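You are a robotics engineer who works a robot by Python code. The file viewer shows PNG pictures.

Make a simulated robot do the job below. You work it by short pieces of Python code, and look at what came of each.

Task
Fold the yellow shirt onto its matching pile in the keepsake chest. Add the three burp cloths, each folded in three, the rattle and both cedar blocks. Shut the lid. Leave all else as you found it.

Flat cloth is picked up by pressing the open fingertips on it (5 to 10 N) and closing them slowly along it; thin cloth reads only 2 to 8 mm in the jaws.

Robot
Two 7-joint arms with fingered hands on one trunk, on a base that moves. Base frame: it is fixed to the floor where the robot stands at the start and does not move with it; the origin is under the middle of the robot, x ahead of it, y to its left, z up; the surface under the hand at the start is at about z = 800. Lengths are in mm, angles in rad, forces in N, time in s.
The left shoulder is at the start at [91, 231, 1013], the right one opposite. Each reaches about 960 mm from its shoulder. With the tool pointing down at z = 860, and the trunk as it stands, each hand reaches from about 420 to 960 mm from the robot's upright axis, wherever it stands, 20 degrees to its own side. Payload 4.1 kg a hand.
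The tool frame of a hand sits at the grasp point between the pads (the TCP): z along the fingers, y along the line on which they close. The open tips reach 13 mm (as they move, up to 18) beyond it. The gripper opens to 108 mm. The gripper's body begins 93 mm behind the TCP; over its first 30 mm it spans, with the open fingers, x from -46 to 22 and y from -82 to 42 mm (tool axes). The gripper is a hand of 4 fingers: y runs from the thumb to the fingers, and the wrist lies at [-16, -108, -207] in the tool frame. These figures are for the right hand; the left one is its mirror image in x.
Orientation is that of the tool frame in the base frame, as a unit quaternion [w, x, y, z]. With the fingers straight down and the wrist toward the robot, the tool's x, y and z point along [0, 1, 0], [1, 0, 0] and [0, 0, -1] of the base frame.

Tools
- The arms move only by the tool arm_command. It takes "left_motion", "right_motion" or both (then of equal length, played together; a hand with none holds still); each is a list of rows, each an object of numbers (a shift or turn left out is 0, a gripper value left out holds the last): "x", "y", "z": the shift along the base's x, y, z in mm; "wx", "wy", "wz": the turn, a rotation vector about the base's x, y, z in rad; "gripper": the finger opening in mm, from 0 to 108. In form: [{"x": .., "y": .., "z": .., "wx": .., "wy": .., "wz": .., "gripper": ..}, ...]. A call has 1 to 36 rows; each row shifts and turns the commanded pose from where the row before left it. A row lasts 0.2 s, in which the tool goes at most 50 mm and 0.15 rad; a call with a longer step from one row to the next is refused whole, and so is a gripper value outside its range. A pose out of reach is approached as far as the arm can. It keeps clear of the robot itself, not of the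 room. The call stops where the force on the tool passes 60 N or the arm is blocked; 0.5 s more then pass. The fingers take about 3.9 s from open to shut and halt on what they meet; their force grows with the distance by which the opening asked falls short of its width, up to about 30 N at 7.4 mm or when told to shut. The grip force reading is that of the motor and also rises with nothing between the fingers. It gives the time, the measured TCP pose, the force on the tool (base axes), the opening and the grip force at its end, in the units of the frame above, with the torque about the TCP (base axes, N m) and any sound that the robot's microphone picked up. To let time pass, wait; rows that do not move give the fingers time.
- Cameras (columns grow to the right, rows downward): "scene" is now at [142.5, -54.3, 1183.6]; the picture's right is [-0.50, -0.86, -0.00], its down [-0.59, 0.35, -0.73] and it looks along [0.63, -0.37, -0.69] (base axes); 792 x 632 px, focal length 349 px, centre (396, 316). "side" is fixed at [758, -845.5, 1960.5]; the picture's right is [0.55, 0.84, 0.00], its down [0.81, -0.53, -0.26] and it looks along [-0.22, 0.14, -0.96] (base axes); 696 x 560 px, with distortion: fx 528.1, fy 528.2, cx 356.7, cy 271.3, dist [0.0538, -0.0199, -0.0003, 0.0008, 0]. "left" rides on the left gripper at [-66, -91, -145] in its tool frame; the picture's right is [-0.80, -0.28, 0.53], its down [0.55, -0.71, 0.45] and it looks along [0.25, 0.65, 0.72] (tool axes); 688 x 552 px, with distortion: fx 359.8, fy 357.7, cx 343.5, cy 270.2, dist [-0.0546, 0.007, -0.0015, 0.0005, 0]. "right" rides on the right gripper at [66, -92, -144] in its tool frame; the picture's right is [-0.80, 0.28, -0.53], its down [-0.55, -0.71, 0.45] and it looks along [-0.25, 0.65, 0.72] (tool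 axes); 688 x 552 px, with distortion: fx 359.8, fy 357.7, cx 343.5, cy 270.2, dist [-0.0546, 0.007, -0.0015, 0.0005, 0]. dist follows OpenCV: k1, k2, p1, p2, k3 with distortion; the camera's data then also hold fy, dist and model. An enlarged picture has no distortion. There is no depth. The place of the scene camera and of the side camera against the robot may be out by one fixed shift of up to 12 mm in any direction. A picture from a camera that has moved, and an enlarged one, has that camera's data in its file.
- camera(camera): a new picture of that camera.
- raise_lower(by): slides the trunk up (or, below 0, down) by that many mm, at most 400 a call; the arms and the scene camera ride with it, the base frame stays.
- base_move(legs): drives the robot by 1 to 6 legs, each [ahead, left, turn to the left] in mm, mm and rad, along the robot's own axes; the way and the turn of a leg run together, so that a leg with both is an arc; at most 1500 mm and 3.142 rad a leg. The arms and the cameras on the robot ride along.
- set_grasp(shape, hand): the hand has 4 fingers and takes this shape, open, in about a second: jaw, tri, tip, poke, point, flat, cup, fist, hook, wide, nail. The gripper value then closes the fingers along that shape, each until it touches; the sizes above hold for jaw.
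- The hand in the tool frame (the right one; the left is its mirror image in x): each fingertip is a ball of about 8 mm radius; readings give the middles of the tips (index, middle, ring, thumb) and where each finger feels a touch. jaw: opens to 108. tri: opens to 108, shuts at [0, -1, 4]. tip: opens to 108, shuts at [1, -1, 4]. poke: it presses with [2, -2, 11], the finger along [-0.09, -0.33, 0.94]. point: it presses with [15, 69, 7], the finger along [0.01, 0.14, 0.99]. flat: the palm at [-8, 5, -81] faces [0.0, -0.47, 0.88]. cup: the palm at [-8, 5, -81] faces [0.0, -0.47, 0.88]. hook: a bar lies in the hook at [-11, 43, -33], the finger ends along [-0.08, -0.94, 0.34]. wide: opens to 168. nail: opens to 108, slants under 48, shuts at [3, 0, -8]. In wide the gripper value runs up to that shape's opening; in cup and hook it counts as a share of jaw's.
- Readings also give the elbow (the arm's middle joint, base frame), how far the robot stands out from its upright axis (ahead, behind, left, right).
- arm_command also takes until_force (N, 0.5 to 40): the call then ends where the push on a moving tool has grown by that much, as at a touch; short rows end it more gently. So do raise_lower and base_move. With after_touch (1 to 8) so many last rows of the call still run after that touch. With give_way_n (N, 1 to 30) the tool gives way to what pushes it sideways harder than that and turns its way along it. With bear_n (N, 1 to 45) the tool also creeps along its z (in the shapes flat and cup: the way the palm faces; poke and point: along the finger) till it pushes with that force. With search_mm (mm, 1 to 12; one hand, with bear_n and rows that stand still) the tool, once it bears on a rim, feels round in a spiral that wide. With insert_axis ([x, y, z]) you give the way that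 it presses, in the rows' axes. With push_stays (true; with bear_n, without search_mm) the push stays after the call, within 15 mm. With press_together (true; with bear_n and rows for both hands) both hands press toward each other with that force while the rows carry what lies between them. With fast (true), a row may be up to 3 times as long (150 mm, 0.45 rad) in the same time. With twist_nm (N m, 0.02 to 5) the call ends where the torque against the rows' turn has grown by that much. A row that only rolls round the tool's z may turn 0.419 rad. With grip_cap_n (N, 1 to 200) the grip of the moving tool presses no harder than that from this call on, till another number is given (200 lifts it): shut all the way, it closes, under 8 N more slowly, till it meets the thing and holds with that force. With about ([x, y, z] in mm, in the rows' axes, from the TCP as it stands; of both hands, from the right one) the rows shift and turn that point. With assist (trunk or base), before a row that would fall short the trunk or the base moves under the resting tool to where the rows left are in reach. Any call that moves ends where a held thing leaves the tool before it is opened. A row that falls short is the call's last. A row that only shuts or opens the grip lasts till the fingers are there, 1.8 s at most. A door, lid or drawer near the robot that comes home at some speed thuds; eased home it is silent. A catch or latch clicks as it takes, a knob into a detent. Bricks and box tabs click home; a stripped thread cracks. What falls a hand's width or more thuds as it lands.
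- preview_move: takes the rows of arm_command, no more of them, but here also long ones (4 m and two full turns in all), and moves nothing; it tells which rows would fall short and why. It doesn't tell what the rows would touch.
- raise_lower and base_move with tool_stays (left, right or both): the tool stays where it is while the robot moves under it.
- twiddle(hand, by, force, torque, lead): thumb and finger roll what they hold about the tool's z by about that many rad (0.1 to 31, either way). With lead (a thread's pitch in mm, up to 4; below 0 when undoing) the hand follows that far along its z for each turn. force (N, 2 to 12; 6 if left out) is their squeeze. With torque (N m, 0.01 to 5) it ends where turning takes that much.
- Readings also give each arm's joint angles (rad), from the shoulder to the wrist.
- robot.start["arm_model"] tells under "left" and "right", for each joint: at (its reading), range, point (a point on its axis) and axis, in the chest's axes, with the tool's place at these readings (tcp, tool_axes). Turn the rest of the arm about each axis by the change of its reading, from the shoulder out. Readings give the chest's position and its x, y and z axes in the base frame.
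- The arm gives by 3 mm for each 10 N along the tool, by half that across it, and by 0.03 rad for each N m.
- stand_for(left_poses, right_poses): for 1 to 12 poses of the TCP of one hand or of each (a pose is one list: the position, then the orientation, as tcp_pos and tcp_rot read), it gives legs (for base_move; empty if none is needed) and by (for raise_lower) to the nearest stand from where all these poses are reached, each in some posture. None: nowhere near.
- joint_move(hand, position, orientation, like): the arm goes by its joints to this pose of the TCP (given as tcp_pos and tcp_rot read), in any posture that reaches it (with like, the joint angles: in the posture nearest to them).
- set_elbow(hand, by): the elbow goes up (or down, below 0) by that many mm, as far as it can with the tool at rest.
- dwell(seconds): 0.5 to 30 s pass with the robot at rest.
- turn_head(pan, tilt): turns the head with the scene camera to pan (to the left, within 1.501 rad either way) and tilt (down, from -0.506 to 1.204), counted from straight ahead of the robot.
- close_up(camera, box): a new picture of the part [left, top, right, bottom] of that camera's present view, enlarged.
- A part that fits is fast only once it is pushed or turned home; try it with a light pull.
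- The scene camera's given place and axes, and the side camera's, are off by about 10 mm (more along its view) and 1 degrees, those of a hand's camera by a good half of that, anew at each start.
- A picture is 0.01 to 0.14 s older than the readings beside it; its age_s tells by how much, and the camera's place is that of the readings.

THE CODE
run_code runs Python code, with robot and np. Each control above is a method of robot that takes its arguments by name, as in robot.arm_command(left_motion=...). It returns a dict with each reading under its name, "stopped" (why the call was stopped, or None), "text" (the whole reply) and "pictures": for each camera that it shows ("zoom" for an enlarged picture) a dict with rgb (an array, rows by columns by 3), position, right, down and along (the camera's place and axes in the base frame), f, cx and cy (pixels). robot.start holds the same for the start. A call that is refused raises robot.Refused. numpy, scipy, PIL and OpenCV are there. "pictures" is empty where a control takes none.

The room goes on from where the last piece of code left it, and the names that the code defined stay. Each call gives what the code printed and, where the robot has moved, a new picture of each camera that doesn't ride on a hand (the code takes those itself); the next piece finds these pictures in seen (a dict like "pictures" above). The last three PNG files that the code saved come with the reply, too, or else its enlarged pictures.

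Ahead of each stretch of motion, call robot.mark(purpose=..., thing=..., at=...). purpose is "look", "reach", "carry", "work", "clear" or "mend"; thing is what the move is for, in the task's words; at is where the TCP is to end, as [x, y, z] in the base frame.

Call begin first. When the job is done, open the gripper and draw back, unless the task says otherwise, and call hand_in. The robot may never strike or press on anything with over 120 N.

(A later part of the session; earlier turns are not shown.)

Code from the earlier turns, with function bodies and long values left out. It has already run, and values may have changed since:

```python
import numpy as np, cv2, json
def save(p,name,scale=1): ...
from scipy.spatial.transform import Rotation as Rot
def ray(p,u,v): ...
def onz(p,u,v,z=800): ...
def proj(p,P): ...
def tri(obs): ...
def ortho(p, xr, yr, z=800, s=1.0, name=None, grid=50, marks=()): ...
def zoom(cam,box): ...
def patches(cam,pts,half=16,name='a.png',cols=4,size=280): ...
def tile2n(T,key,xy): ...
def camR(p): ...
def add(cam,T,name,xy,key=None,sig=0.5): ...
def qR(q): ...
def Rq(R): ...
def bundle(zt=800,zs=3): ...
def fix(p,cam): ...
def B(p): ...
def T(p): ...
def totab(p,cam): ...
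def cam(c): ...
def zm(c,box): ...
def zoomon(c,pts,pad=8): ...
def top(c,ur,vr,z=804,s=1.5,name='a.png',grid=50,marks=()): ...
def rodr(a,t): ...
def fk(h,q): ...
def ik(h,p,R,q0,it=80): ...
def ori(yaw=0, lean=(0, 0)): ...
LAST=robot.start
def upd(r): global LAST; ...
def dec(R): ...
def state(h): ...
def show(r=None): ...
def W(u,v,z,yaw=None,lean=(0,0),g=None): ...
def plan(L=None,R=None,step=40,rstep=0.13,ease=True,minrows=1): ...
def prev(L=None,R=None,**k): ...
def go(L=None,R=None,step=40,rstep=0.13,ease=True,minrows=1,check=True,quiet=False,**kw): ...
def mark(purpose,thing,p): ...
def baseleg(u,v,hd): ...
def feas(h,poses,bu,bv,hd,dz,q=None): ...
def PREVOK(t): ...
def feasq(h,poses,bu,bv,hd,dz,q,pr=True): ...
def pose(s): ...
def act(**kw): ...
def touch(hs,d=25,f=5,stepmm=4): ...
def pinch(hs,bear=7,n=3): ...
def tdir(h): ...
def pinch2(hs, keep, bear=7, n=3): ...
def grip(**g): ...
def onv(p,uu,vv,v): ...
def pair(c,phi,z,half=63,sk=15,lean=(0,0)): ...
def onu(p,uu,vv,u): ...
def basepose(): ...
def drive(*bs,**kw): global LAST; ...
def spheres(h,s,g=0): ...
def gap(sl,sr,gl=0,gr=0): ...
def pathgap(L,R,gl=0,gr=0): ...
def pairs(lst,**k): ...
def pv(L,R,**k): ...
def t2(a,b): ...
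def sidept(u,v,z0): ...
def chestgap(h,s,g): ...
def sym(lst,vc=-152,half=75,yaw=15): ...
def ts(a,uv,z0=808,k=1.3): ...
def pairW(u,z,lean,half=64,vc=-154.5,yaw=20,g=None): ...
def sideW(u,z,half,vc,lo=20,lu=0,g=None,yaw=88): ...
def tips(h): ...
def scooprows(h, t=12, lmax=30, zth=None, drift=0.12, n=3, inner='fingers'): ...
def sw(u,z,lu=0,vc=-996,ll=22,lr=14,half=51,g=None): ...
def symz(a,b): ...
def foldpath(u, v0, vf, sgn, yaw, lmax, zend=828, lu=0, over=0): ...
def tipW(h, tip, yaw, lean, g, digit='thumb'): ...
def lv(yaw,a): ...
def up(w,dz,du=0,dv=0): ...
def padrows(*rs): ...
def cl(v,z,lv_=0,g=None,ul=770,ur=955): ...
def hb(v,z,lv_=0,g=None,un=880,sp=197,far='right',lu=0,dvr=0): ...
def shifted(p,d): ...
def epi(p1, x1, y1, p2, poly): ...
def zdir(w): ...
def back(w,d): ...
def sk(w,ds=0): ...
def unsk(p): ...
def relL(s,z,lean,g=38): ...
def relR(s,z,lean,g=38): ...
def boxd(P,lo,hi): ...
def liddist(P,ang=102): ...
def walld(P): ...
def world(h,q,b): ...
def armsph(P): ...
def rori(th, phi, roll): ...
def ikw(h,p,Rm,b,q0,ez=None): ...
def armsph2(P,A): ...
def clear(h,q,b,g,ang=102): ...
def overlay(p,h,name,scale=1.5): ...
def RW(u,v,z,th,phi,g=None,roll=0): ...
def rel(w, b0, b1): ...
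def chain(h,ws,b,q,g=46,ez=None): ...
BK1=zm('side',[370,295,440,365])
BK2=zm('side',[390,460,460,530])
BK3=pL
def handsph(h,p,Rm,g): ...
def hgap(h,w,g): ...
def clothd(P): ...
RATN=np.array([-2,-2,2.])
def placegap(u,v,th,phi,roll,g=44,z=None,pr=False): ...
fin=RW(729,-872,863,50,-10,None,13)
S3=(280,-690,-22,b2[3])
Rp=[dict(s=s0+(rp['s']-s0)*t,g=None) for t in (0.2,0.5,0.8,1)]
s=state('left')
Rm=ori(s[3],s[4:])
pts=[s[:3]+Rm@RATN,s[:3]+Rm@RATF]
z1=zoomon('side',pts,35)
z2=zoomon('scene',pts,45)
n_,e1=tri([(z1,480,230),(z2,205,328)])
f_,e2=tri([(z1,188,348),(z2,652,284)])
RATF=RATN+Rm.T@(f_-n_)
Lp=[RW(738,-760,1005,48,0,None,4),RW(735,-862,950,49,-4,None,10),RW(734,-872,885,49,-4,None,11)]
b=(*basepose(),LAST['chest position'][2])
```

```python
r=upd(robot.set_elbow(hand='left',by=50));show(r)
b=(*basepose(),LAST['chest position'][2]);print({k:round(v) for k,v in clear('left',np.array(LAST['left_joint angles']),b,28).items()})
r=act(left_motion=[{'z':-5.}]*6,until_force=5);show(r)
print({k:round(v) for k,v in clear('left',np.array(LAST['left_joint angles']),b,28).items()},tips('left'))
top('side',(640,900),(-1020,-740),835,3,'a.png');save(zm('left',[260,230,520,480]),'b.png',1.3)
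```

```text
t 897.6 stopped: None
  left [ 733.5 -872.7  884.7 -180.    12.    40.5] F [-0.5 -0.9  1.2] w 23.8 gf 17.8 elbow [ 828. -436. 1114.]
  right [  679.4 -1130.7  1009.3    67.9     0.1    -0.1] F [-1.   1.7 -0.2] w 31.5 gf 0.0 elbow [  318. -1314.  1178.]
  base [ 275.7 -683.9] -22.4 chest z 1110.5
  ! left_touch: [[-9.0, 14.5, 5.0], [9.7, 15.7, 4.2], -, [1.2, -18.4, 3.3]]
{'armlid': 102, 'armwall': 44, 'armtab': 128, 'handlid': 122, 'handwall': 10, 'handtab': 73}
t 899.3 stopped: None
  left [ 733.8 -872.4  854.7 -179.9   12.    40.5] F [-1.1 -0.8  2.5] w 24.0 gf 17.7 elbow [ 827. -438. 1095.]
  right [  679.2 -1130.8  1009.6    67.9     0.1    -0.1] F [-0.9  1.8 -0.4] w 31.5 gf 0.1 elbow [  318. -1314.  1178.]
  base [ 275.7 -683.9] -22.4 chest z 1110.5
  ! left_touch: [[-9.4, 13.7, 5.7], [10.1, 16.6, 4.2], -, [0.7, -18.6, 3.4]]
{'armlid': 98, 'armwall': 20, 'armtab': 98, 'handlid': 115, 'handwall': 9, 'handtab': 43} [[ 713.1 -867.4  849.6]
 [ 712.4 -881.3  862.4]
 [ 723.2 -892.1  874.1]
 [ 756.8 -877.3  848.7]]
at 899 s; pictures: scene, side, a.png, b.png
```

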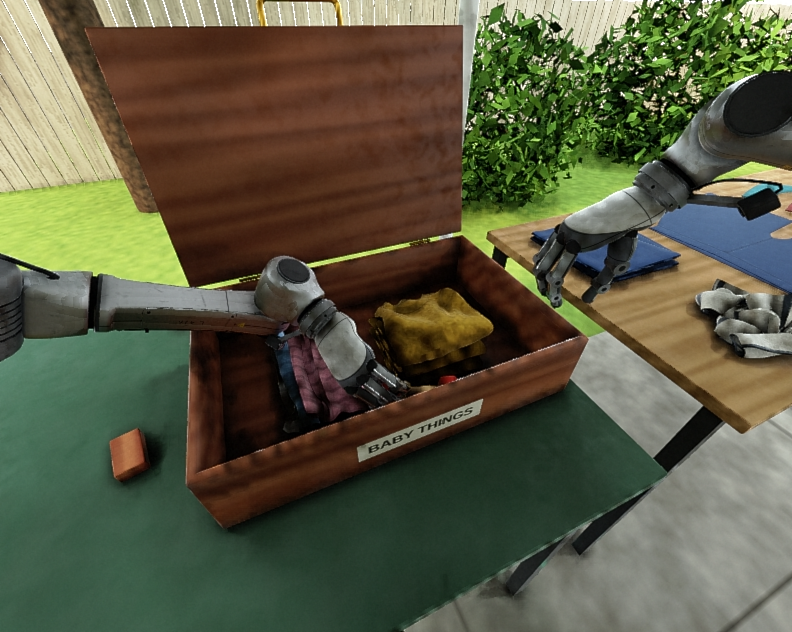

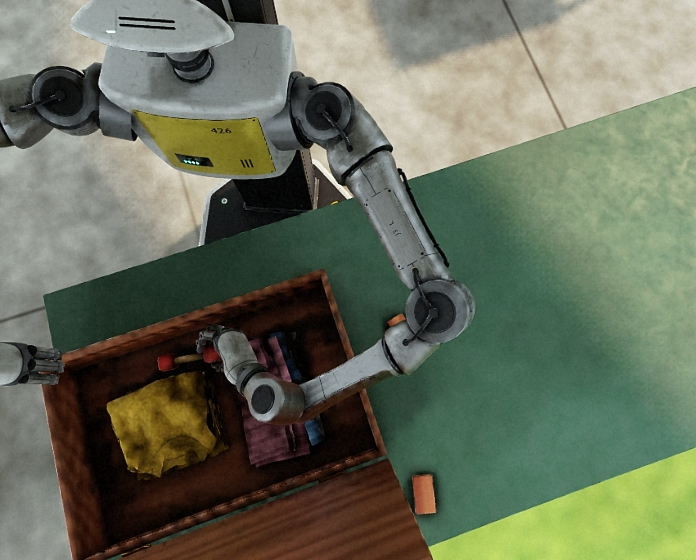

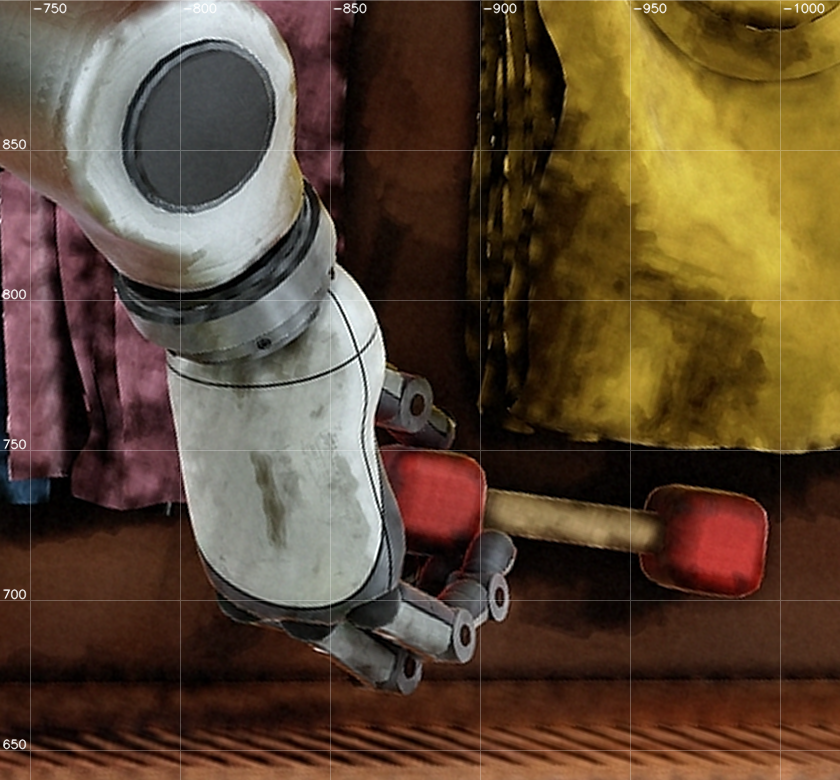

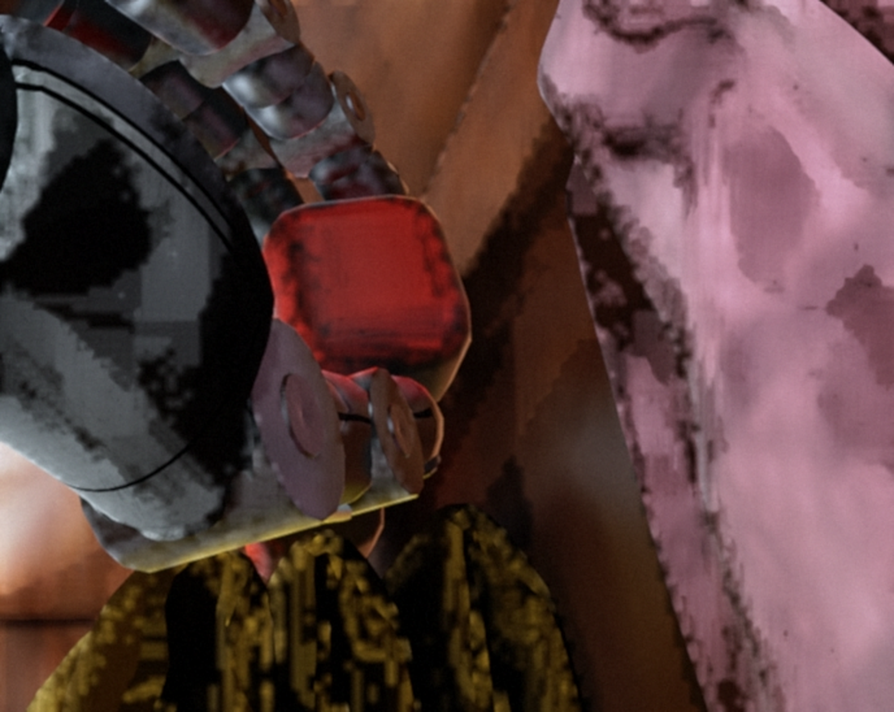

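```python
r=act(left_motion=[{'z':-3.}]*3,until_force=5);show(r)
mark('clear','rattle',[745,-840,1000])
r=act(left_motion=[{'gripper':41.}]);show(r)
print(tips('left'))
top('side',(640,900),(-1020,-740),835,3,'a.png');save(zm('left',[260,230,520,480]),'b.png',1.3)
```

```text
t 900.2 stopped: None
  left [ 733.5 -873.1  846.5 -180.    12.    40.7] F [-1.2 -0.2  2.6] w 24.2 gf 17.7 elbow [ 827. -440. 1089.]
  right [  679.1 -1130.7  1009.6    67.9     0.1    -0.1] F [-1.   1.8 -0.4] w 31.5 gf 0.0 elbow [  318. -1314.  1178.]
  base [ 275.7 -683.9] -22.4 chest z 1110.5
  ! left_touch: [[-8.4, 14.1, 4.8], [9.5, 15.7, 4.1], [21.8, 11.9, 4.6], [1.2, -19.0, 3.4]]
t 902.3 stopped: None
  left [ 733.1 -871.4  846.5 -180.    12.    40.5] F [-1.2 -0.8  1.2] w 41.3 gf 0.2 elbow [ 828. -439. 1094.]
  right [  679.1 -1130.8  1009.7    67.9     0.1    -0.1] F [-1.2  2.2 -0.5] w 31.5 gf 0.2 elbow [  318. -1313.  1177.]
  base [ 275.7 -683.9] -22.4 chest z 1108.7
[[ 704.8 -864.5  842.4]
 [ 706.2 -879.6  854.1]
 [ 707.9 -889.9  870.6]
 [ 761.3 -877.1  839.9]]
at 902 s; pictures: scene, side, a.png, b.png
```

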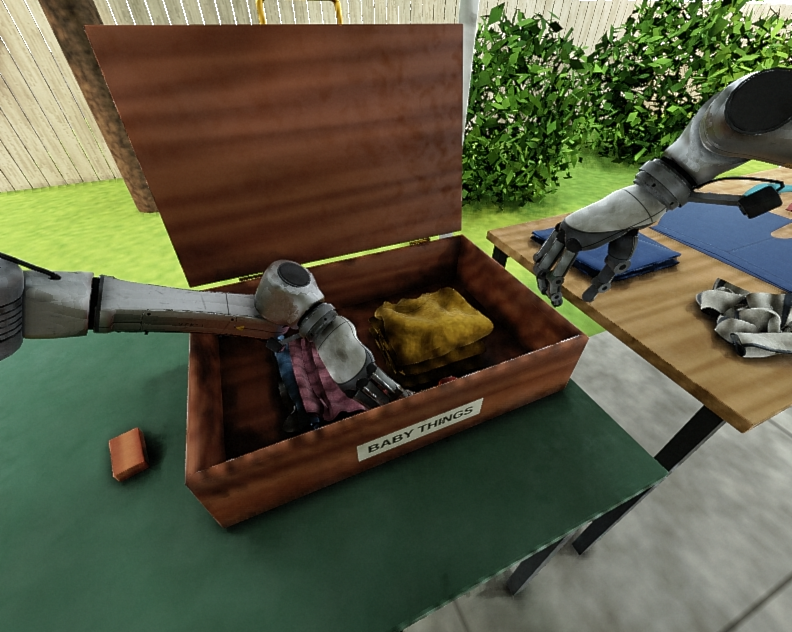

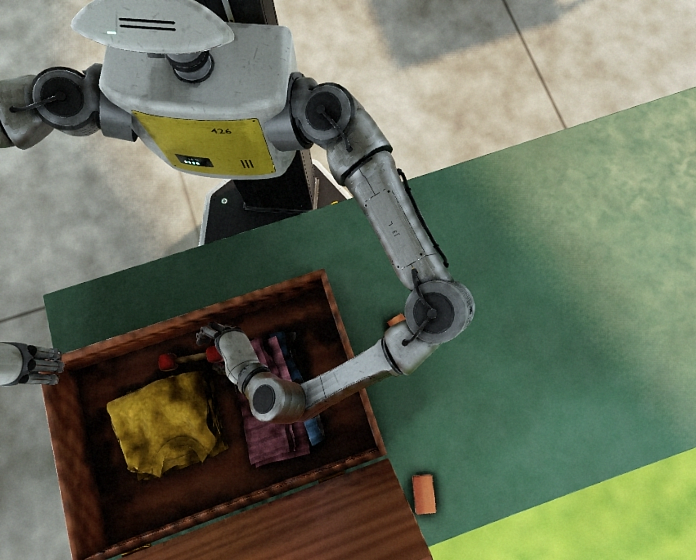

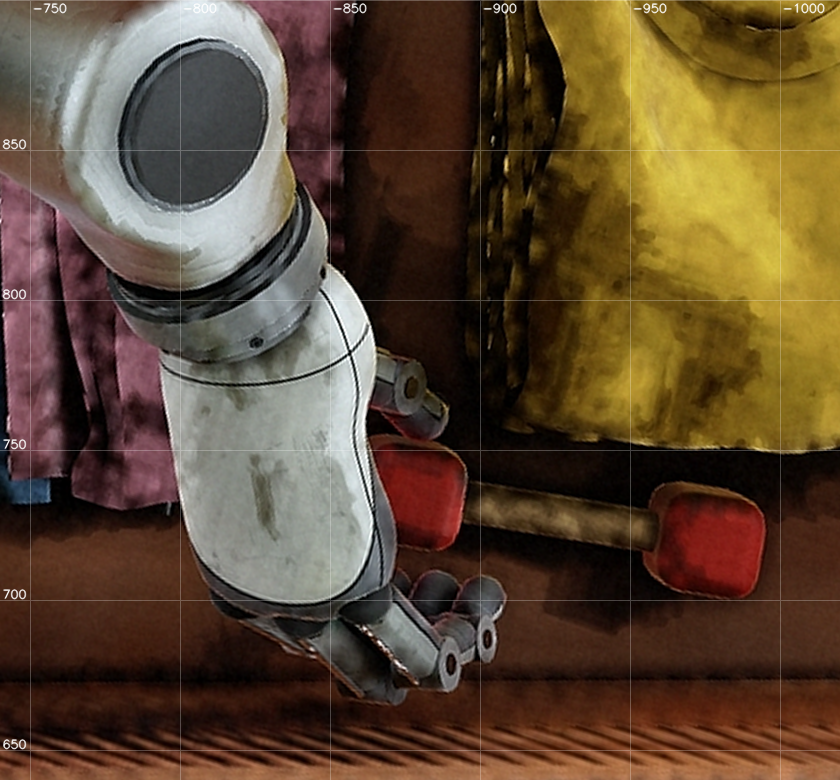

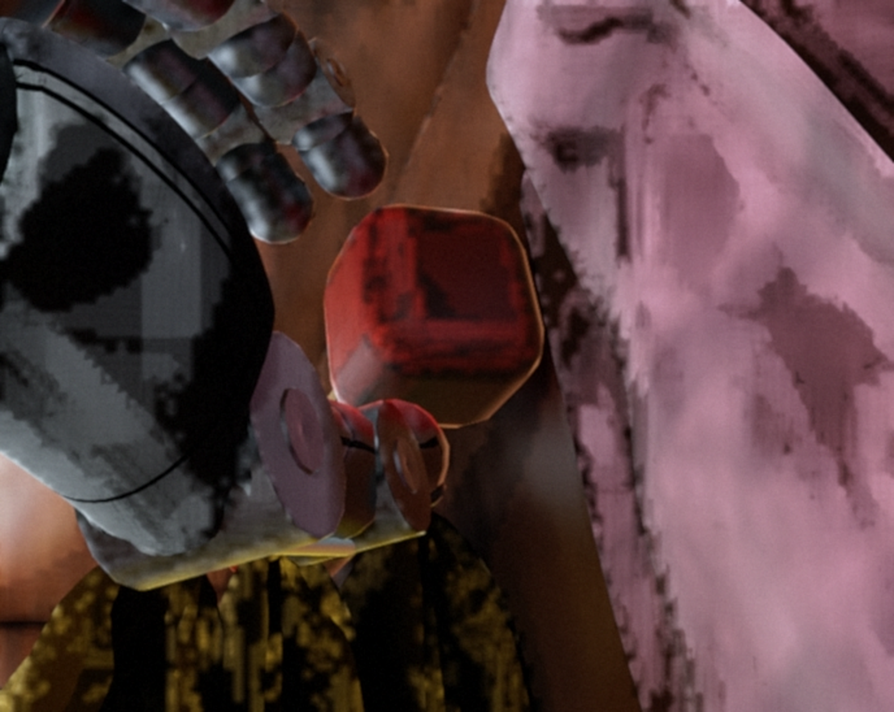

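```python
for nm,p,c in (('near',BK1,[(319,143),(463,358),(341,435),(199,220)]),('far',BK2,[(247,135),(409,127),(440,422),(279,438)])):
    P=np.array([onz(p,x,y,822) for x,y in c]);d=(P[1]-P[0]+P[2]-P[3])/2;e=(P[3]-P[0]+P[2]-P[1])/2
    print(nm,P.mean(0).round(1),np.linalg.norm(d).round(1),np.degrees(np.arctan2(d[1],d[0])).round(1),np.linalg.norm(e).round(1),np.degrees(np.arctan2(e[1],e[0])).round(1));print(P.round())
# far block in the left hand's picture
for z in (818,822,826): print(z,[onz(BK3,x/1.4,y/1.4,z).round() for x,y in ((612,416),(655,394),(712,567),(648,568))])
print([onz(BK3,x/1.4,y/1.4,800).round() for x,y in ((694,390),(746,556))])
zs=zoomon('scene',[(770,-440,800),(860,-520,830),(770,-520,800),(860,-440,830)]);save(zs,'a.png',1)
```

```text
near [ 816.4 -479.6  822. ] 69.6 13.9 39.4 -76.5
[[ 778. -469.  822.]
 [ 846. -452.  822.]
 [ 855. -490.  822.]
 [ 787. -507.  822.]]
far [1139.3 -551.6  822. ] 40.1 75.2 69.0 -14.1
[[1100. -563.  822.]
 [1111. -524.  822.]
 [1177. -541.  822.]
 [1168. -579.  822.]]
818 [array([1096., -555.,  818.]), array([1106., -520.,  818.]), array([1172., -535.,  818.]), array([1161., -577.,  818.])]
822 [array([1099., -549.,  822.]), array([1108., -515.,  822.]), array([1172., -529.,  822.]), array([1162., -570.,  822.])]
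826 [array([1102., -543.,  826.]), array([1111., -510.,  826.]), array([1173., -524.,  826.]), array([1163., -563.,  826.])]
[array([1107., -519.,  800.]), array([1171., -537.,  800.])]
at 902 s; pictures: a.png
```

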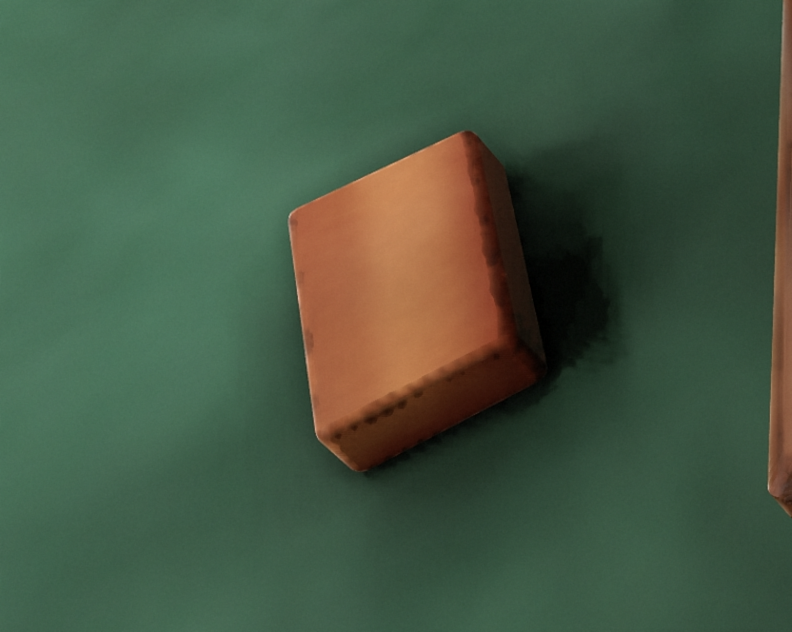

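```python
def pathclear(h,ws,g,step=45,extra=None):
    out,_=plan(ws if h=='left' else None,ws if h=='right' else None,step=step)
    s=state(h);p=s[:3].copy();Rm=ori(s[3],s[4:]);o=[];q=np.array(LAST[h+'_joint angles']);b=(*basepose(),LAST['chest position'][2])
    for r_ in out[h+'_motion']:
        p=p+T([r_['x'],r_['y'],r_['z']]);Rm=Rot.from_rotvec(T([r_['wx'],r_['wy'],r_['wz']])).as_matrix()@Rm
        P,r=handsph(h,p,Rm,g)
        if extra is not None: P=np.r_[P,p+np.array(extra)[:,:3]@Rm.T];r=np.r_[r,np.array(extra)[:,3]]
        q,e=ikw(h,p,Rm,b,q);c=clear(h,q,b,g)
        o.append((round((walld(P)-r).min()),round((liddist(P)-r).min()),round((clothd(P)-r).min()),round(min(c['armlid'],c['armwall'])),round(e)))
    print(o);print('q',q.round(2));return q
def lx(yaw,a): # lean toward the left hand's index side
    return tuple(a*np.array([np.sin(np.radians(yaw)),-np.cos(np.radians(yaw))]))
print(lx(-104,11),lx(0,11))
gB=W(1137,-548,816,-104,lx(-104,11),g=62)
Lp=[RW(735,-868,900,49,-4,None,11),RW(755,-790,1005,54,2,None,5),W(900,-540,1030,-140,(-4,16),g=62),W(1085,-495,940,-110,(-10,6)),up(gB,45,-2,4)]
pathclear('left',Lp,50);print(pv(Lp+[gB],None,step=45))
```

```text
(np.float64(-10.67325298903596), np.float64(2.6611408515963455)) (np.float64(0.0), np.float64(-11.0))
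[(5, 117, 8, 29, 0), (8, 124, 12, 60, 0), (29, 136, 48, 96, 0), (56, 150, 96, 122, 0), (75, 156, 131, 125, 0), (88, 151, 138, 121, 0), (103, 141, 143, 115, 0), (87, 132, 150, 119, 0), (77, 132, 167, 132, 0), (83, 139, 183, 143, 0), (91, 149, 196, 149, 0), (97, 146, 204, 148, 0), (94, 122, 206, 144, 0), (84, 83, 201, 140, 0), (73, 55, 196, 139, 0), (70, 38, 198, 141, 0), (67, 42, 194, 142, 0), (53, 39, 178, 129, 0), (53, 36, 156, 108, 0), (60, 41, 150, 100, 0)]
q [ 1.34  1.08 -1.89  0.67 -0.25  1.21  1.13]
(21, 'every row is in reach')
at 902 s; pictures: scene, side
```

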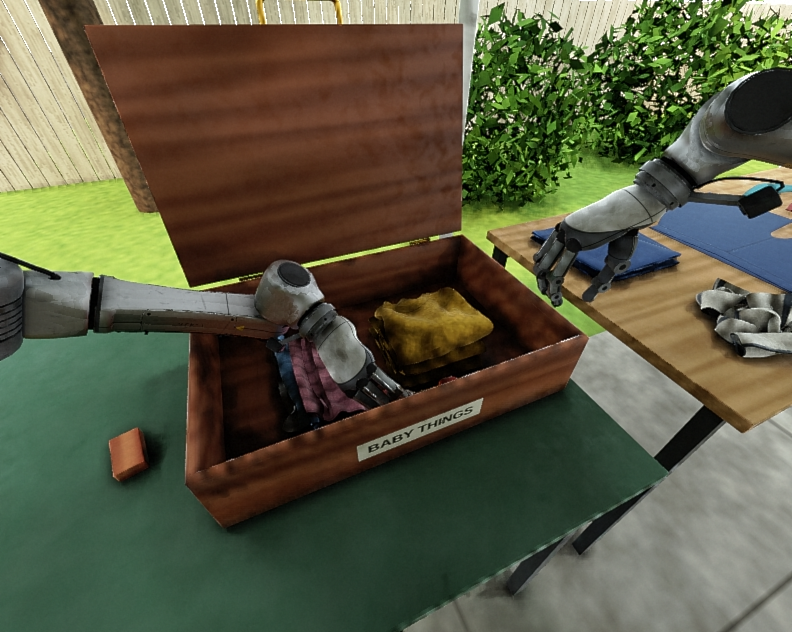

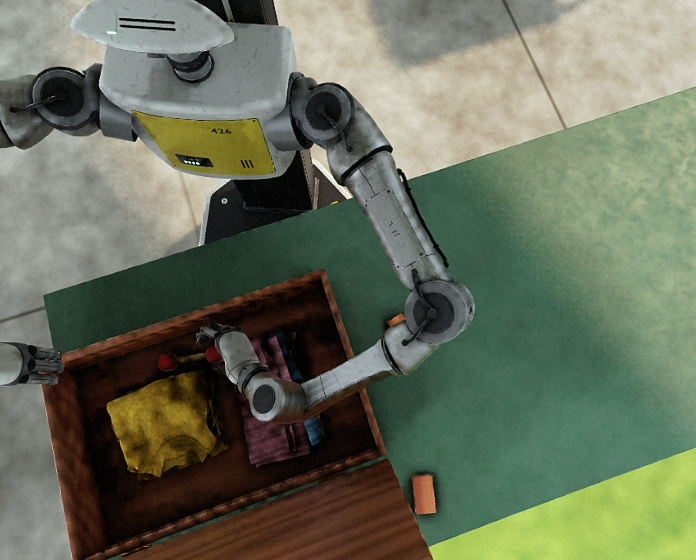

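```python
mark('reach','cedar block',gB['s'])
go(L=Lp,step=42)
pL=cam('left');save(pL,'a.png',1.3)
ortho(pL,(1060,1220),(-620,-470),819,5,'b.png',grid=10,marks=[(1137,-548)])
print(tips('left'))
```

```text
t 906.8 stopped: None
  left [1136.1 -542.9  861.  -103.8  -10.6    2.4] F [ 0.9 -0.9 -0.3] w 60.2 gf 0.0 elbow [ 809. -368. 1126.]
  right [  679.6 -1129.7  1009.9    67.9     0.1    -0. ] F [-0.9  0.3  0.9] w 31.5 gf 0.0 elbow [  318. -1313.  1176.]
  base [ 275.7 -683.9] -22.4 chest z 1107.3
[[1118.4 -579.1  854.6]
 [1137.  -581.9  859. ]
 [1154.3 -587.3  866.5]
 [1149.9 -506.1  859.1]]
at 907 s; pictures: scene, side, a.png, b.png
```

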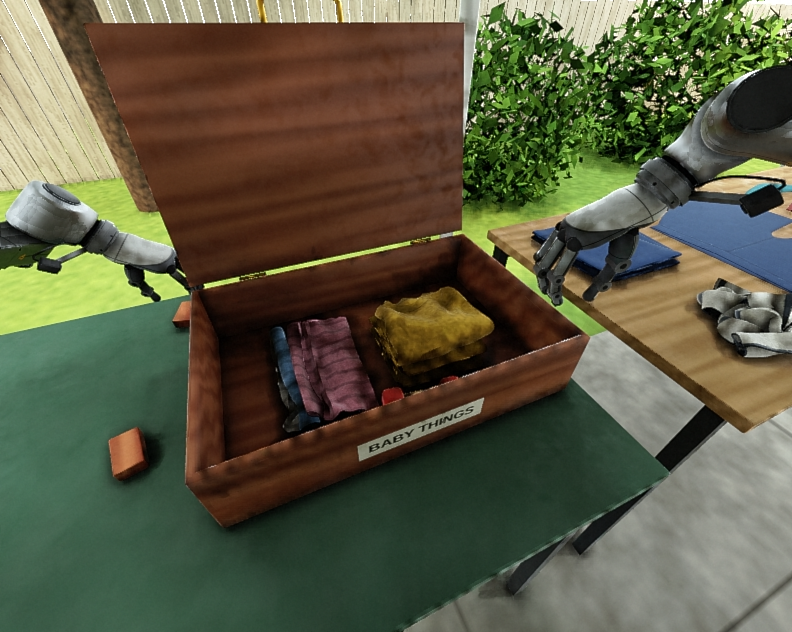

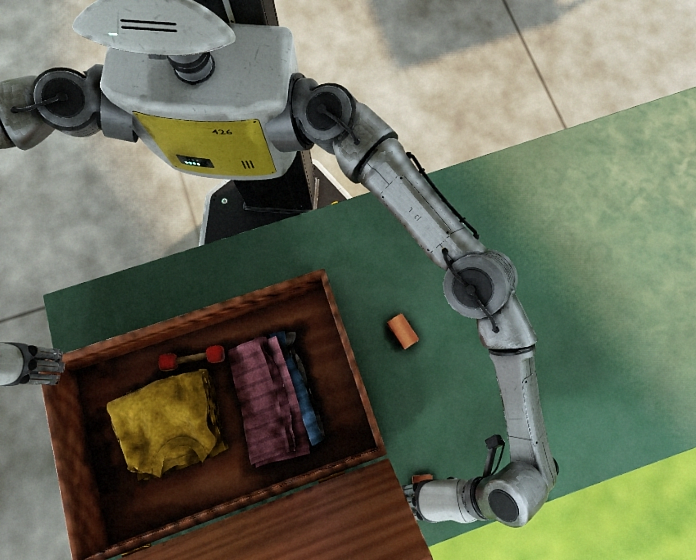

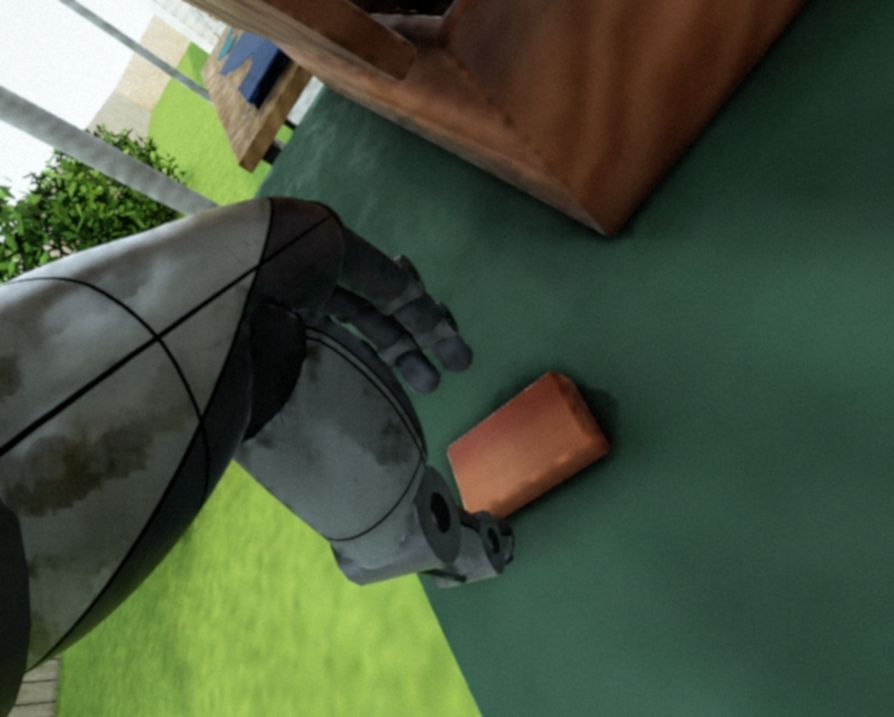

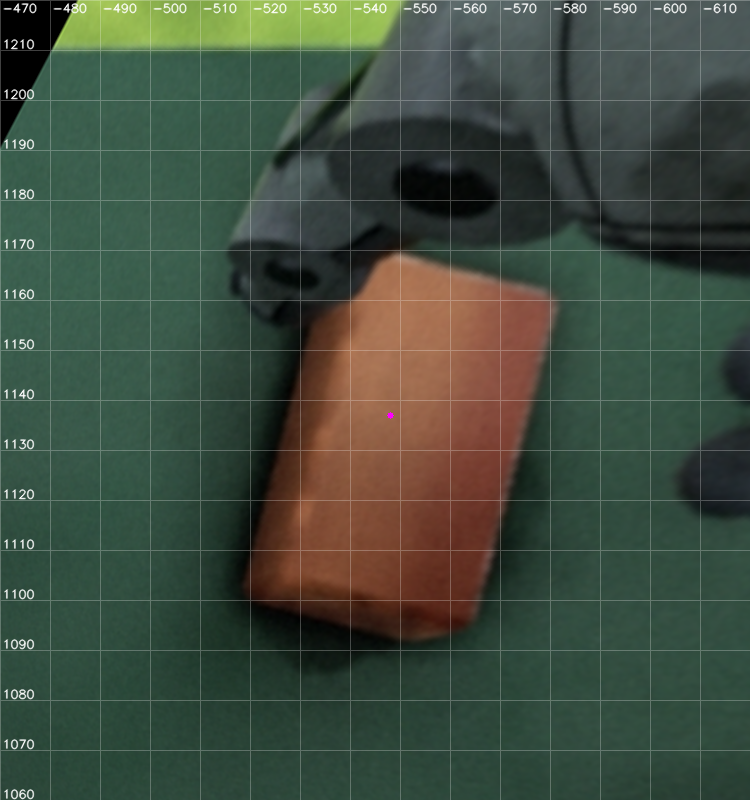

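```python
gB=W(1134,-551,816,-104,lx(-104,11))
go(L=[up(gB,22,0,1),gB],step=14)
print(tips('left'),LAST.get('left_touch'))
r=act(left_motion=[{'gripper':0.}],grip_cap_n=18);show(r)
print(tips('left'))
save(zm('left',[260,220,500,460]),'a.png',1.2)
```

```text
t 908.4 stopped: None
  left [1133.8 -551.8  816.1 -104.3  -10.6    2.7] F [ 0.6 -1.   0.2] w 60.0 gf 0.0 elbow [ 812. -377. 1102.]
  right [  679.4 -1129.9  1010.     67.9     0.1    -0. ] F [-1.5  0.9  0. ] w 31.5 gf 0.1 elbow [  318. -1313.  1176.]
  base [ 275.7 -683.9] -22.4 chest z 1106.8
  ! left_touch: [[-12.5, 41.3, 13.6], -, -, -]
[[1116.4 -587.2  810.3]
 [1134.4 -590.9  814.2]
 [1151.7 -596.4  821.8]
 [1147.9 -515.2  814.1]] [[-12.5, 41.3, 13.6], None, None, None]
t 910.7 stopped: None
  left [1133.4 -551.8  816.2 -104.3  -10.6    2.7] F [ 0.2 -1.8  0.3] w 34.6 gf 17.9 elbow [ 812. -376. 1102.]
  right [  679.4 -1130.   1009.8    67.9     0.1    -0. ] F [-1.3  0.8  0.1] w 31.5 gf 0.0 elbow [  318. -1313.  1176.]
  base [ 275.7 -683.9] -22.4 chest z 1106.7
  ! left_touch: [[-9.7, 18.6, 5.7], [10.2, 18.5, 2.6], [27.1, 17.9, -0.2], [1.5, -22.1, 3.1]]
[[1120.8 -573.   811. ]
 [1138.  -577.4  815.6]
 [1154.3 -581.2  821.1]
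 [1142.9 -526.5  813.8]]
at 911 s; pictures: scene, side, a.png
```

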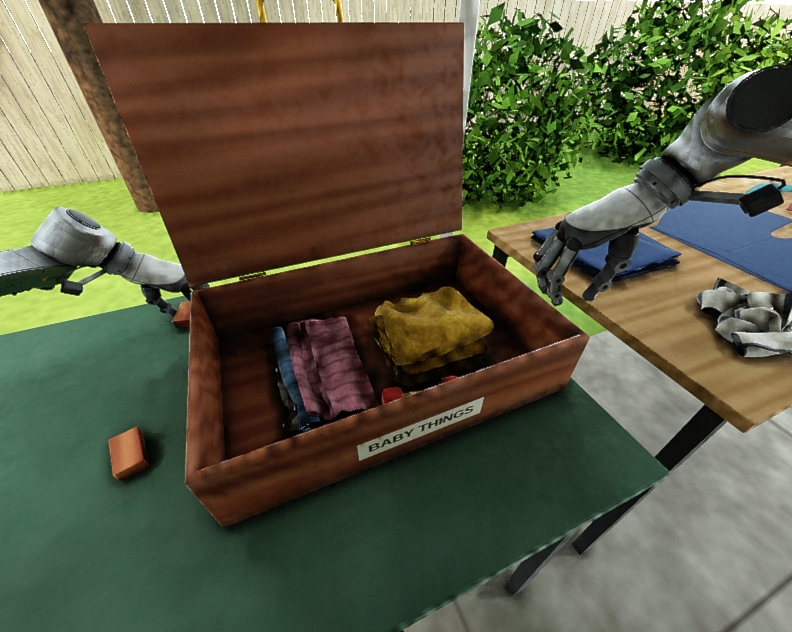

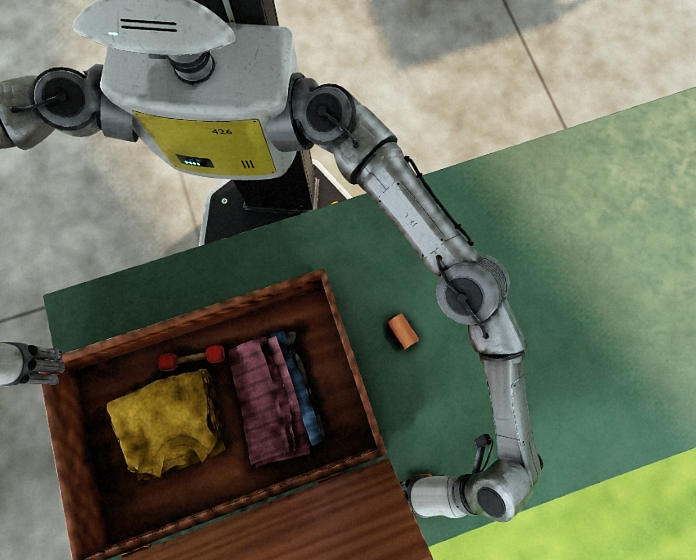

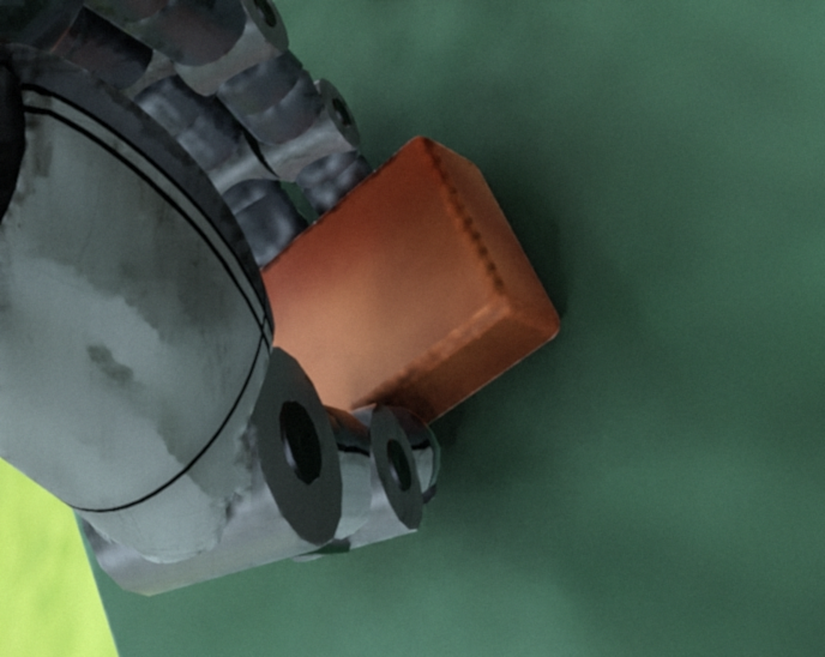

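```python
b=(*basepose(),LAST['chest position'][2]);q0=np.array(LAST['left_joint angles']);print(q0)
BLK=[(x,0,7+x*0.19,13) for x in (-24,0,24)]
for u in (930,820):
  for yaw in (-60,-40,-20,0):
    ws=[W(1080,-490,950,-100,lx(-100,11)),W(960,-560,1010,(-100+yaw)/2,lx((-100+yaw)/2,11)),W(u,-654,990,yaw,lx(yaw,11)),W(u,-654,832,yaw,lx(yaw,11))]
    q=q0
    for w in ws:
        s=w['s'];q,e=ikw('left',s[:3],ori(s[3],s[4:]),b,q)
    print(u,yaw,round(e),q.round(2),world('left',q,b)[2][3].round(),{k:round(v) for k,v in clear('left',q,b,45).items()},pv(ws,None,step=45)[1][:150])
```

```text
[ 1.29   1.042 -1.895  0.654 -0.216  1.173  1.079]
930 -60 24 [ 1.95  1.19 -2.54  1.81 -1.18  0.05  2.97] [ 774. -364. 1287.] {'armlid': 104, 'armwall': 19, 'armtab': 150, 'handlid': 61, 'handwall': -21, 'handtab': 19} every row is in reach
930 -40 81 [ 1.91  1.2  -2.54  1.74 -0.93  0.07  2.97] [ 777. -359. 1276.] {'armlid': 79, 'armwall': 19, 'armtab': 147, 'handlid': 25, 'handwall': -19, 'handtab': 17} left hand would fall short: row 13, 14 (row 13: joint 6, 7 at its end (1 is at the shoulder); short by 12.0 mm and 0.07 rad; another posture of the ar
930 -20 139 [ 1.83  1.21 -2.54  1.71 -0.69  0.02  2.97] [ 782. -353. 1257.] {'armlid': 61, 'armwall': 11, 'armtab': 127, 'handlid': 10, 'handwall': -34, 'handtab': -3} left hand would fall short: row 14, 15, 16, 17 (row 14: joint 6, 7 at its end (1 is at the shoulder); short by 19.0 mm and 0.122 rad; another posture 
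930 0 0 [ 2.01  0.92 -2.54  2.22  0.8  -1.    2.29] [ 792. -466. 1306.] {'armlid': 148, 'armwall': 34, 'armtab': 147, 'handlid': 66, 'handwall': 2, 'handtab': 17} left hand would fall short: row 14, 15, 16, 17, 18, 19, 20 (row 14: joint 6, 7 at its end (1 is at the shoulder); short by 4.0 mm and 0.035 rad; anoth
820 -60 70 [ 1.97  1.33 -2.54  2.02 -1.26  0.06  2.97] [ 750. -318. 1287.] {'armlid': 165, 'armwall': 30, 'armtab': 153, 'handlid': 143, 'handwall': -10, 'handtab': 25} left hand would fall short: row 12, 13, 15, 16, 17 (row 12: joint 3, 7 at its end (1 is at the shoulder); short by 29.0 mm and 0.07 rad; another postu
820 -40 127 [ 1.91  1.35 -2.54  1.97 -1.04  0.04  2.97] [ 751. -308. 1272.] {'armlid': 154, 'armwall': 28, 'armtab': 141, 'handlid': 109, 'handwall': -28, 'handtab': 13} left hand would fall short: row 12, 13, 14, 16, 17, 18 (row 12: joint 3, 7 at its end (1 is at the shoulder); short by 47.0 mm and 0.14 rad; another p
820 -20 17 [ 1.94  1.01 -2.54  2.48  0.44 -1.11  2.23] [ 795. -428. 1287.] {'armlid': 239, 'armwall': 18, 'armtab': 142, 'handlid': 153, 'handwall': 17, 'handtab': 10} left hand would fall short: row 13, 14, 15, 16, 17 (row 13: joint 6, 7 at its end (1 is at the shoulder); short by 15.0 mm and 0.07 rad; another postu
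820 0 11 [ 2.04  0.84 -2.54  2.48  0.76 -1.17  2.54] [ 790. -497. 1314.] {'armlid': 245, 'armwall': 37, 'armtab': 144, 'handlid': 160, 'handwall': 6, 'handtab': 14} left hand would fall short: row 14, 15, 16, 17, 18, 19, 20 (row 14: joint 6, 7 at its end (1 is at the shoulder); short by 13.0 mm and 0.07 rad; anoth
at 911 s; pictures: scene, side
```

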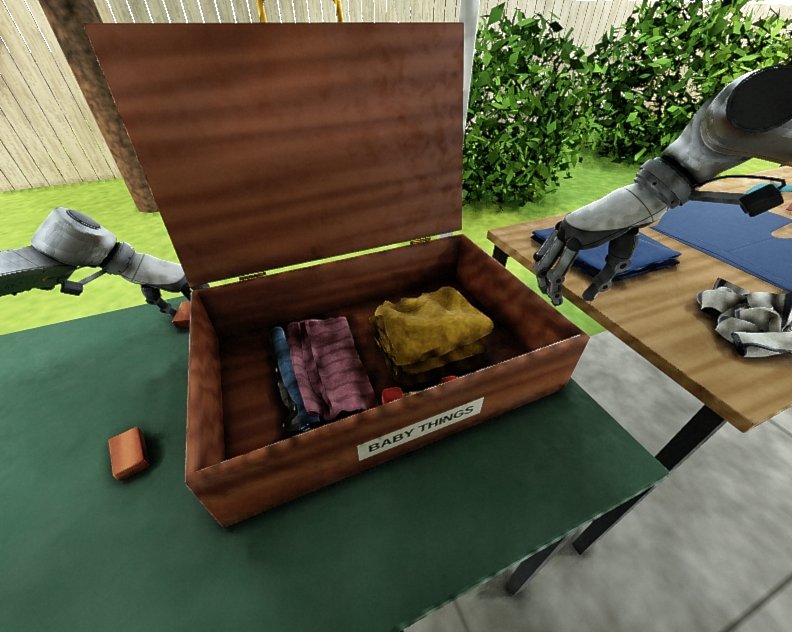

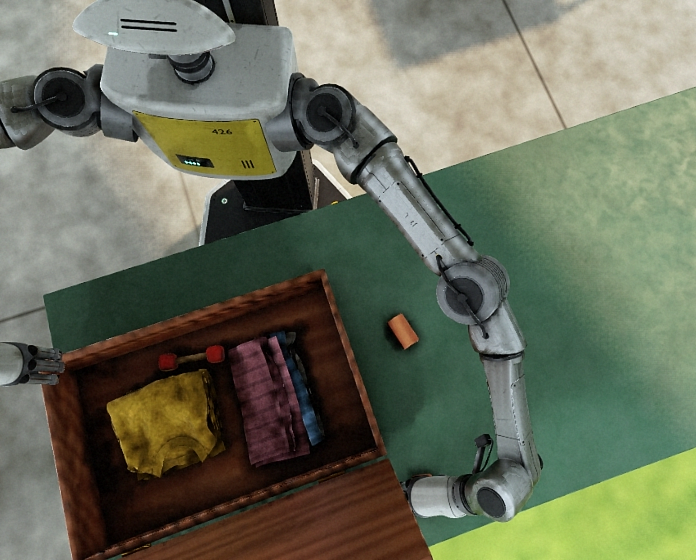

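```python
top('side',(660,1040),(-760,-580),830,2.4,'a.png')
for u,v,ln in ((880,-656,8),(850,-656,8),(865,-657,6)):
    ws=[W(1130,-535,870,-104,lx(-104,11)),W(1060,-470,950,-120,lx(-120,11)),W(930,-520,1005,-155,lx(-155,10)),W(u,v+15,985,-178,lx(-178,ln)),W(u,v,900,-180,lx(-180,ln)),W(u,v,832,-180,lx(-180,ln))]
    pathclear('left',ws,45,extra=BLK);print(pv(ws,None,step=45))
    s=ws[-1]['s'];P,r=handsph('left',s[:3],ori(s[3],s[4:]),50);d=walld(P)-r;print(d.argmin(),d.round())
```

```text
[(57, 42, 144, 100, 0), (57, 41, 158, 107, 0), (55, 41, 177, 126, 0), (74, 54, 201, 148, 0), (85, 65, 213, 158, 0), (87, 72, 211, 153, 0), (86, 84, 208, 145, 0), (85, 96, 207, 135, 0), (83, 102, 203, 125, 0), (78, 112, 196, 114, 0), (61, 86, 179, 90, 0), (46, 55, 147, 58, 0), (40, 48, 120, 30, 0), (28, 48, 102, 18, 0), (2, 39, 60, 8, 0), (5, 29, 18, 0, 0), (5, 21, 6, -7, 0), (3, 17, 6, -10, 0)]
q [ 1.48  1.07 -1.86  1.4  -0.72  1.42  0.66]
(18, 'every row is in reach')
15 [24. 19. 15. 11.  6. 42. 37. 34. 30. 24. 60. 55. 51. 48. 42.  3. 12. 30. 52. 32. 26. 17. 10. 24. 51.]
[(57, 42, 144, 100, 0), (57, 41, 156, 107, 0), (55, 40, 174, 123, 0), (70, 52, 197, 145, 0), (85, 64, 213, 158, 0), (86, 69, 213, 154, 0), (86, 80, 209, 147, 0), (86, 89, 207, 137, 0), (84, 96, 205, 127, 0), (80, 105, 200, 117, 0), (71, 104, 190, 107, 0), (52, 80, 166, 83, 0), (44, 70, 137, 66, 0), (38, 78, 116, 49, 0), (23, 76, 97, 43, 0), (2, 67, 55, 34, 0), (5, 58, 16, 26, 0), (5, 50, 6, 19, 0), (3, 46, 6, 16, 0)]
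q [ 1.49  1.11 -1.87  1.52 -0.73  1.36  0.72]
(19, 'every row is in reach')
15 [24. 19. 15. 11.  6. 42. 37. 34. 30. 24. 60. 55. 51. 48. 42.  3. 12. 30. 52. 32. 26. 17. 10. 24. 51.]
[(57, 42, 144, 100, 0), (57, 41, 156, 106, 0), (55, 39, 174, 123, 0), (69, 52, 197, 144, 0), (85, 64, 213, 158, 0), (86, 69, 213, 154, 0), (87, 80, 209, 147, 0), (86, 90, 207, 138, 0), (84, 97, 205, 128, 0), (81, 106, 200, 118, 0), (72, 105, 192, 108, 0), (53, 75, 167, 79, 0), (44, 58, 136, 54, 0), (38, 63, 114, 34, 0), (24, 61, 95, 28, 0), (3, 52, 53, 19, 0), (5, 44, 14, 12, 0), (5, 36, 5, 5, 0), (5, 32, 5, 1, 0)]
q [ 1.5   1.08 -1.87  1.45 -0.73  1.41  0.72]
(19, 'every row is in reach')
15 [24. 20. 17. 15. 10. 43. 39. 36. 33. 29. 61. 57. 54. 51. 46.  8. 17. 33. 55. 33. 28. 20. 15. 22. 52.]
at 911 s; pictures: scene, side, a.png
```

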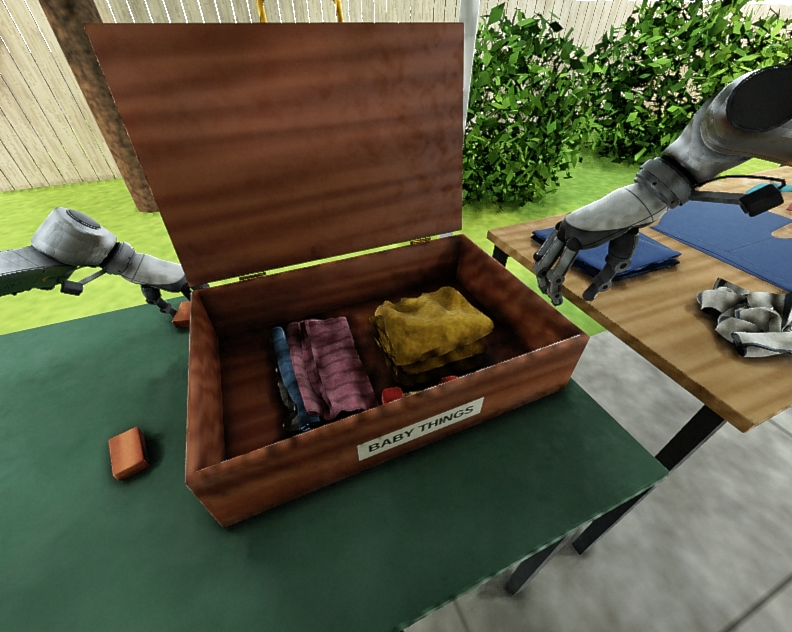

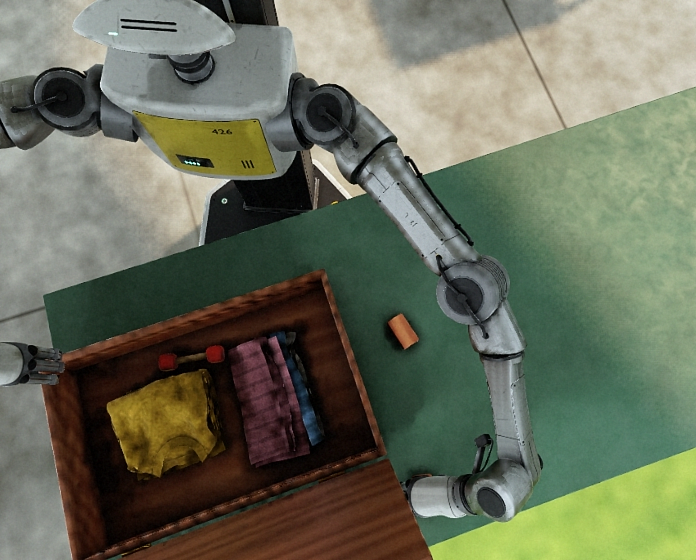

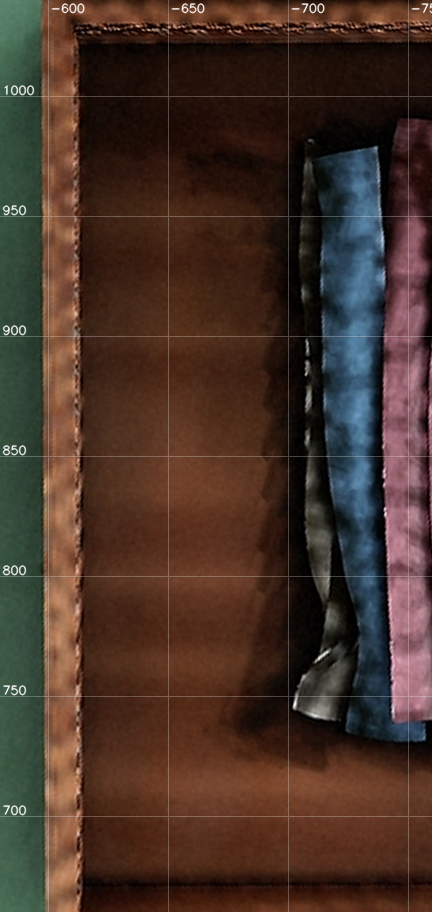

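```python
u_,v_,ln=836,-659,7.5
ws=[W(1131,-537,868,-104,lx(-104,11)),W(1060,-470,950,-120,lx(-120,11)),W(925,-515,1005,-152,lx(-152,10)),W(u_+6,v_+22,995,-177,lx(-177,ln)),W(u_,v_,940,-180,lx(-180,ln)),W(u_,v_,870,-180,lx(-180,ln))]
pathclear('left',ws,38,step=40,extra=BLK)
mark('carry','cedar block',[u_,v_,830])
go(L=ws,step=40)
b=(*basepose(),LAST['chest position'][2]);print({k:round(v) for k,v in clear('left',np.array(LAST['left_joint angles']),b,38).items()},LAST.get('left_touch'))
top('side',(720,960),(-780,-560),860,3.4,'a.png');save(cam('left'),'b.png',1.3);save(zm('scene',[150,230,380,480]),'c.png',1.1)
```

```text
[(58, 41, 145, 99, 0), (58, 41, 158, 106, 0), (57, 41, 177, 124, 0), (73, 55, 200, 146, 0), (87, 66, 216, 158, 0), (89, 73, 214, 153, 0), (89, 87, 210, 144, 0), (87, 100, 208, 134, 0), (83, 113, 203, 125, 0), (70, 111, 190, 114, 0), (52, 87, 165, 91, 0), (47, 80, 139, 71, 0), (45, 87, 122, 57, 0), (23, 88, 93, 52, 0), (8, 80, 50, 45, 0), (8, 72, 14, 38, 0), (8, 68, 3, 34, 0)]
q [ 1.55  1.15 -1.85  1.59 -0.72  1.39  0.79]
t 914.6 stopped: None
  left [ 835.  -659.3  869.  -179.6    0.1    7.7] F [ 0.3 -1.3 -0.3] w 33.3 gf 13.0 elbow [ 801. -364. 1191.]
  right [  679.3 -1130.3  1009.8    67.9     0.1    -0. ] F [-0.4  1.1  0.3] w 31.5 gf 0.0 elbow [  318. -1313.  1177.]
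  base [ 275.7 -683.9] -22.4 chest z 1108.1
  ! left_touch: [[-8.6, 17.7, 4.5], [8.8, 17.7, 3.3], [27.7, 17.4, 1.0], [2.1, -22.4, 2.9]]
{'armlid': 36, 'armwall': 61, 'armtab': 188, 'handlid': 70, 'handwall': 13, 'handtab': 58} [[-8.6, 17.7, 4.5], [8.8, 17.7, 3.3], [27.7, 17.4, 1.0], [2.1, -22.4, 2.9]]
at 915 s; pictures: scene, side, a.png, b.png, c.png
```

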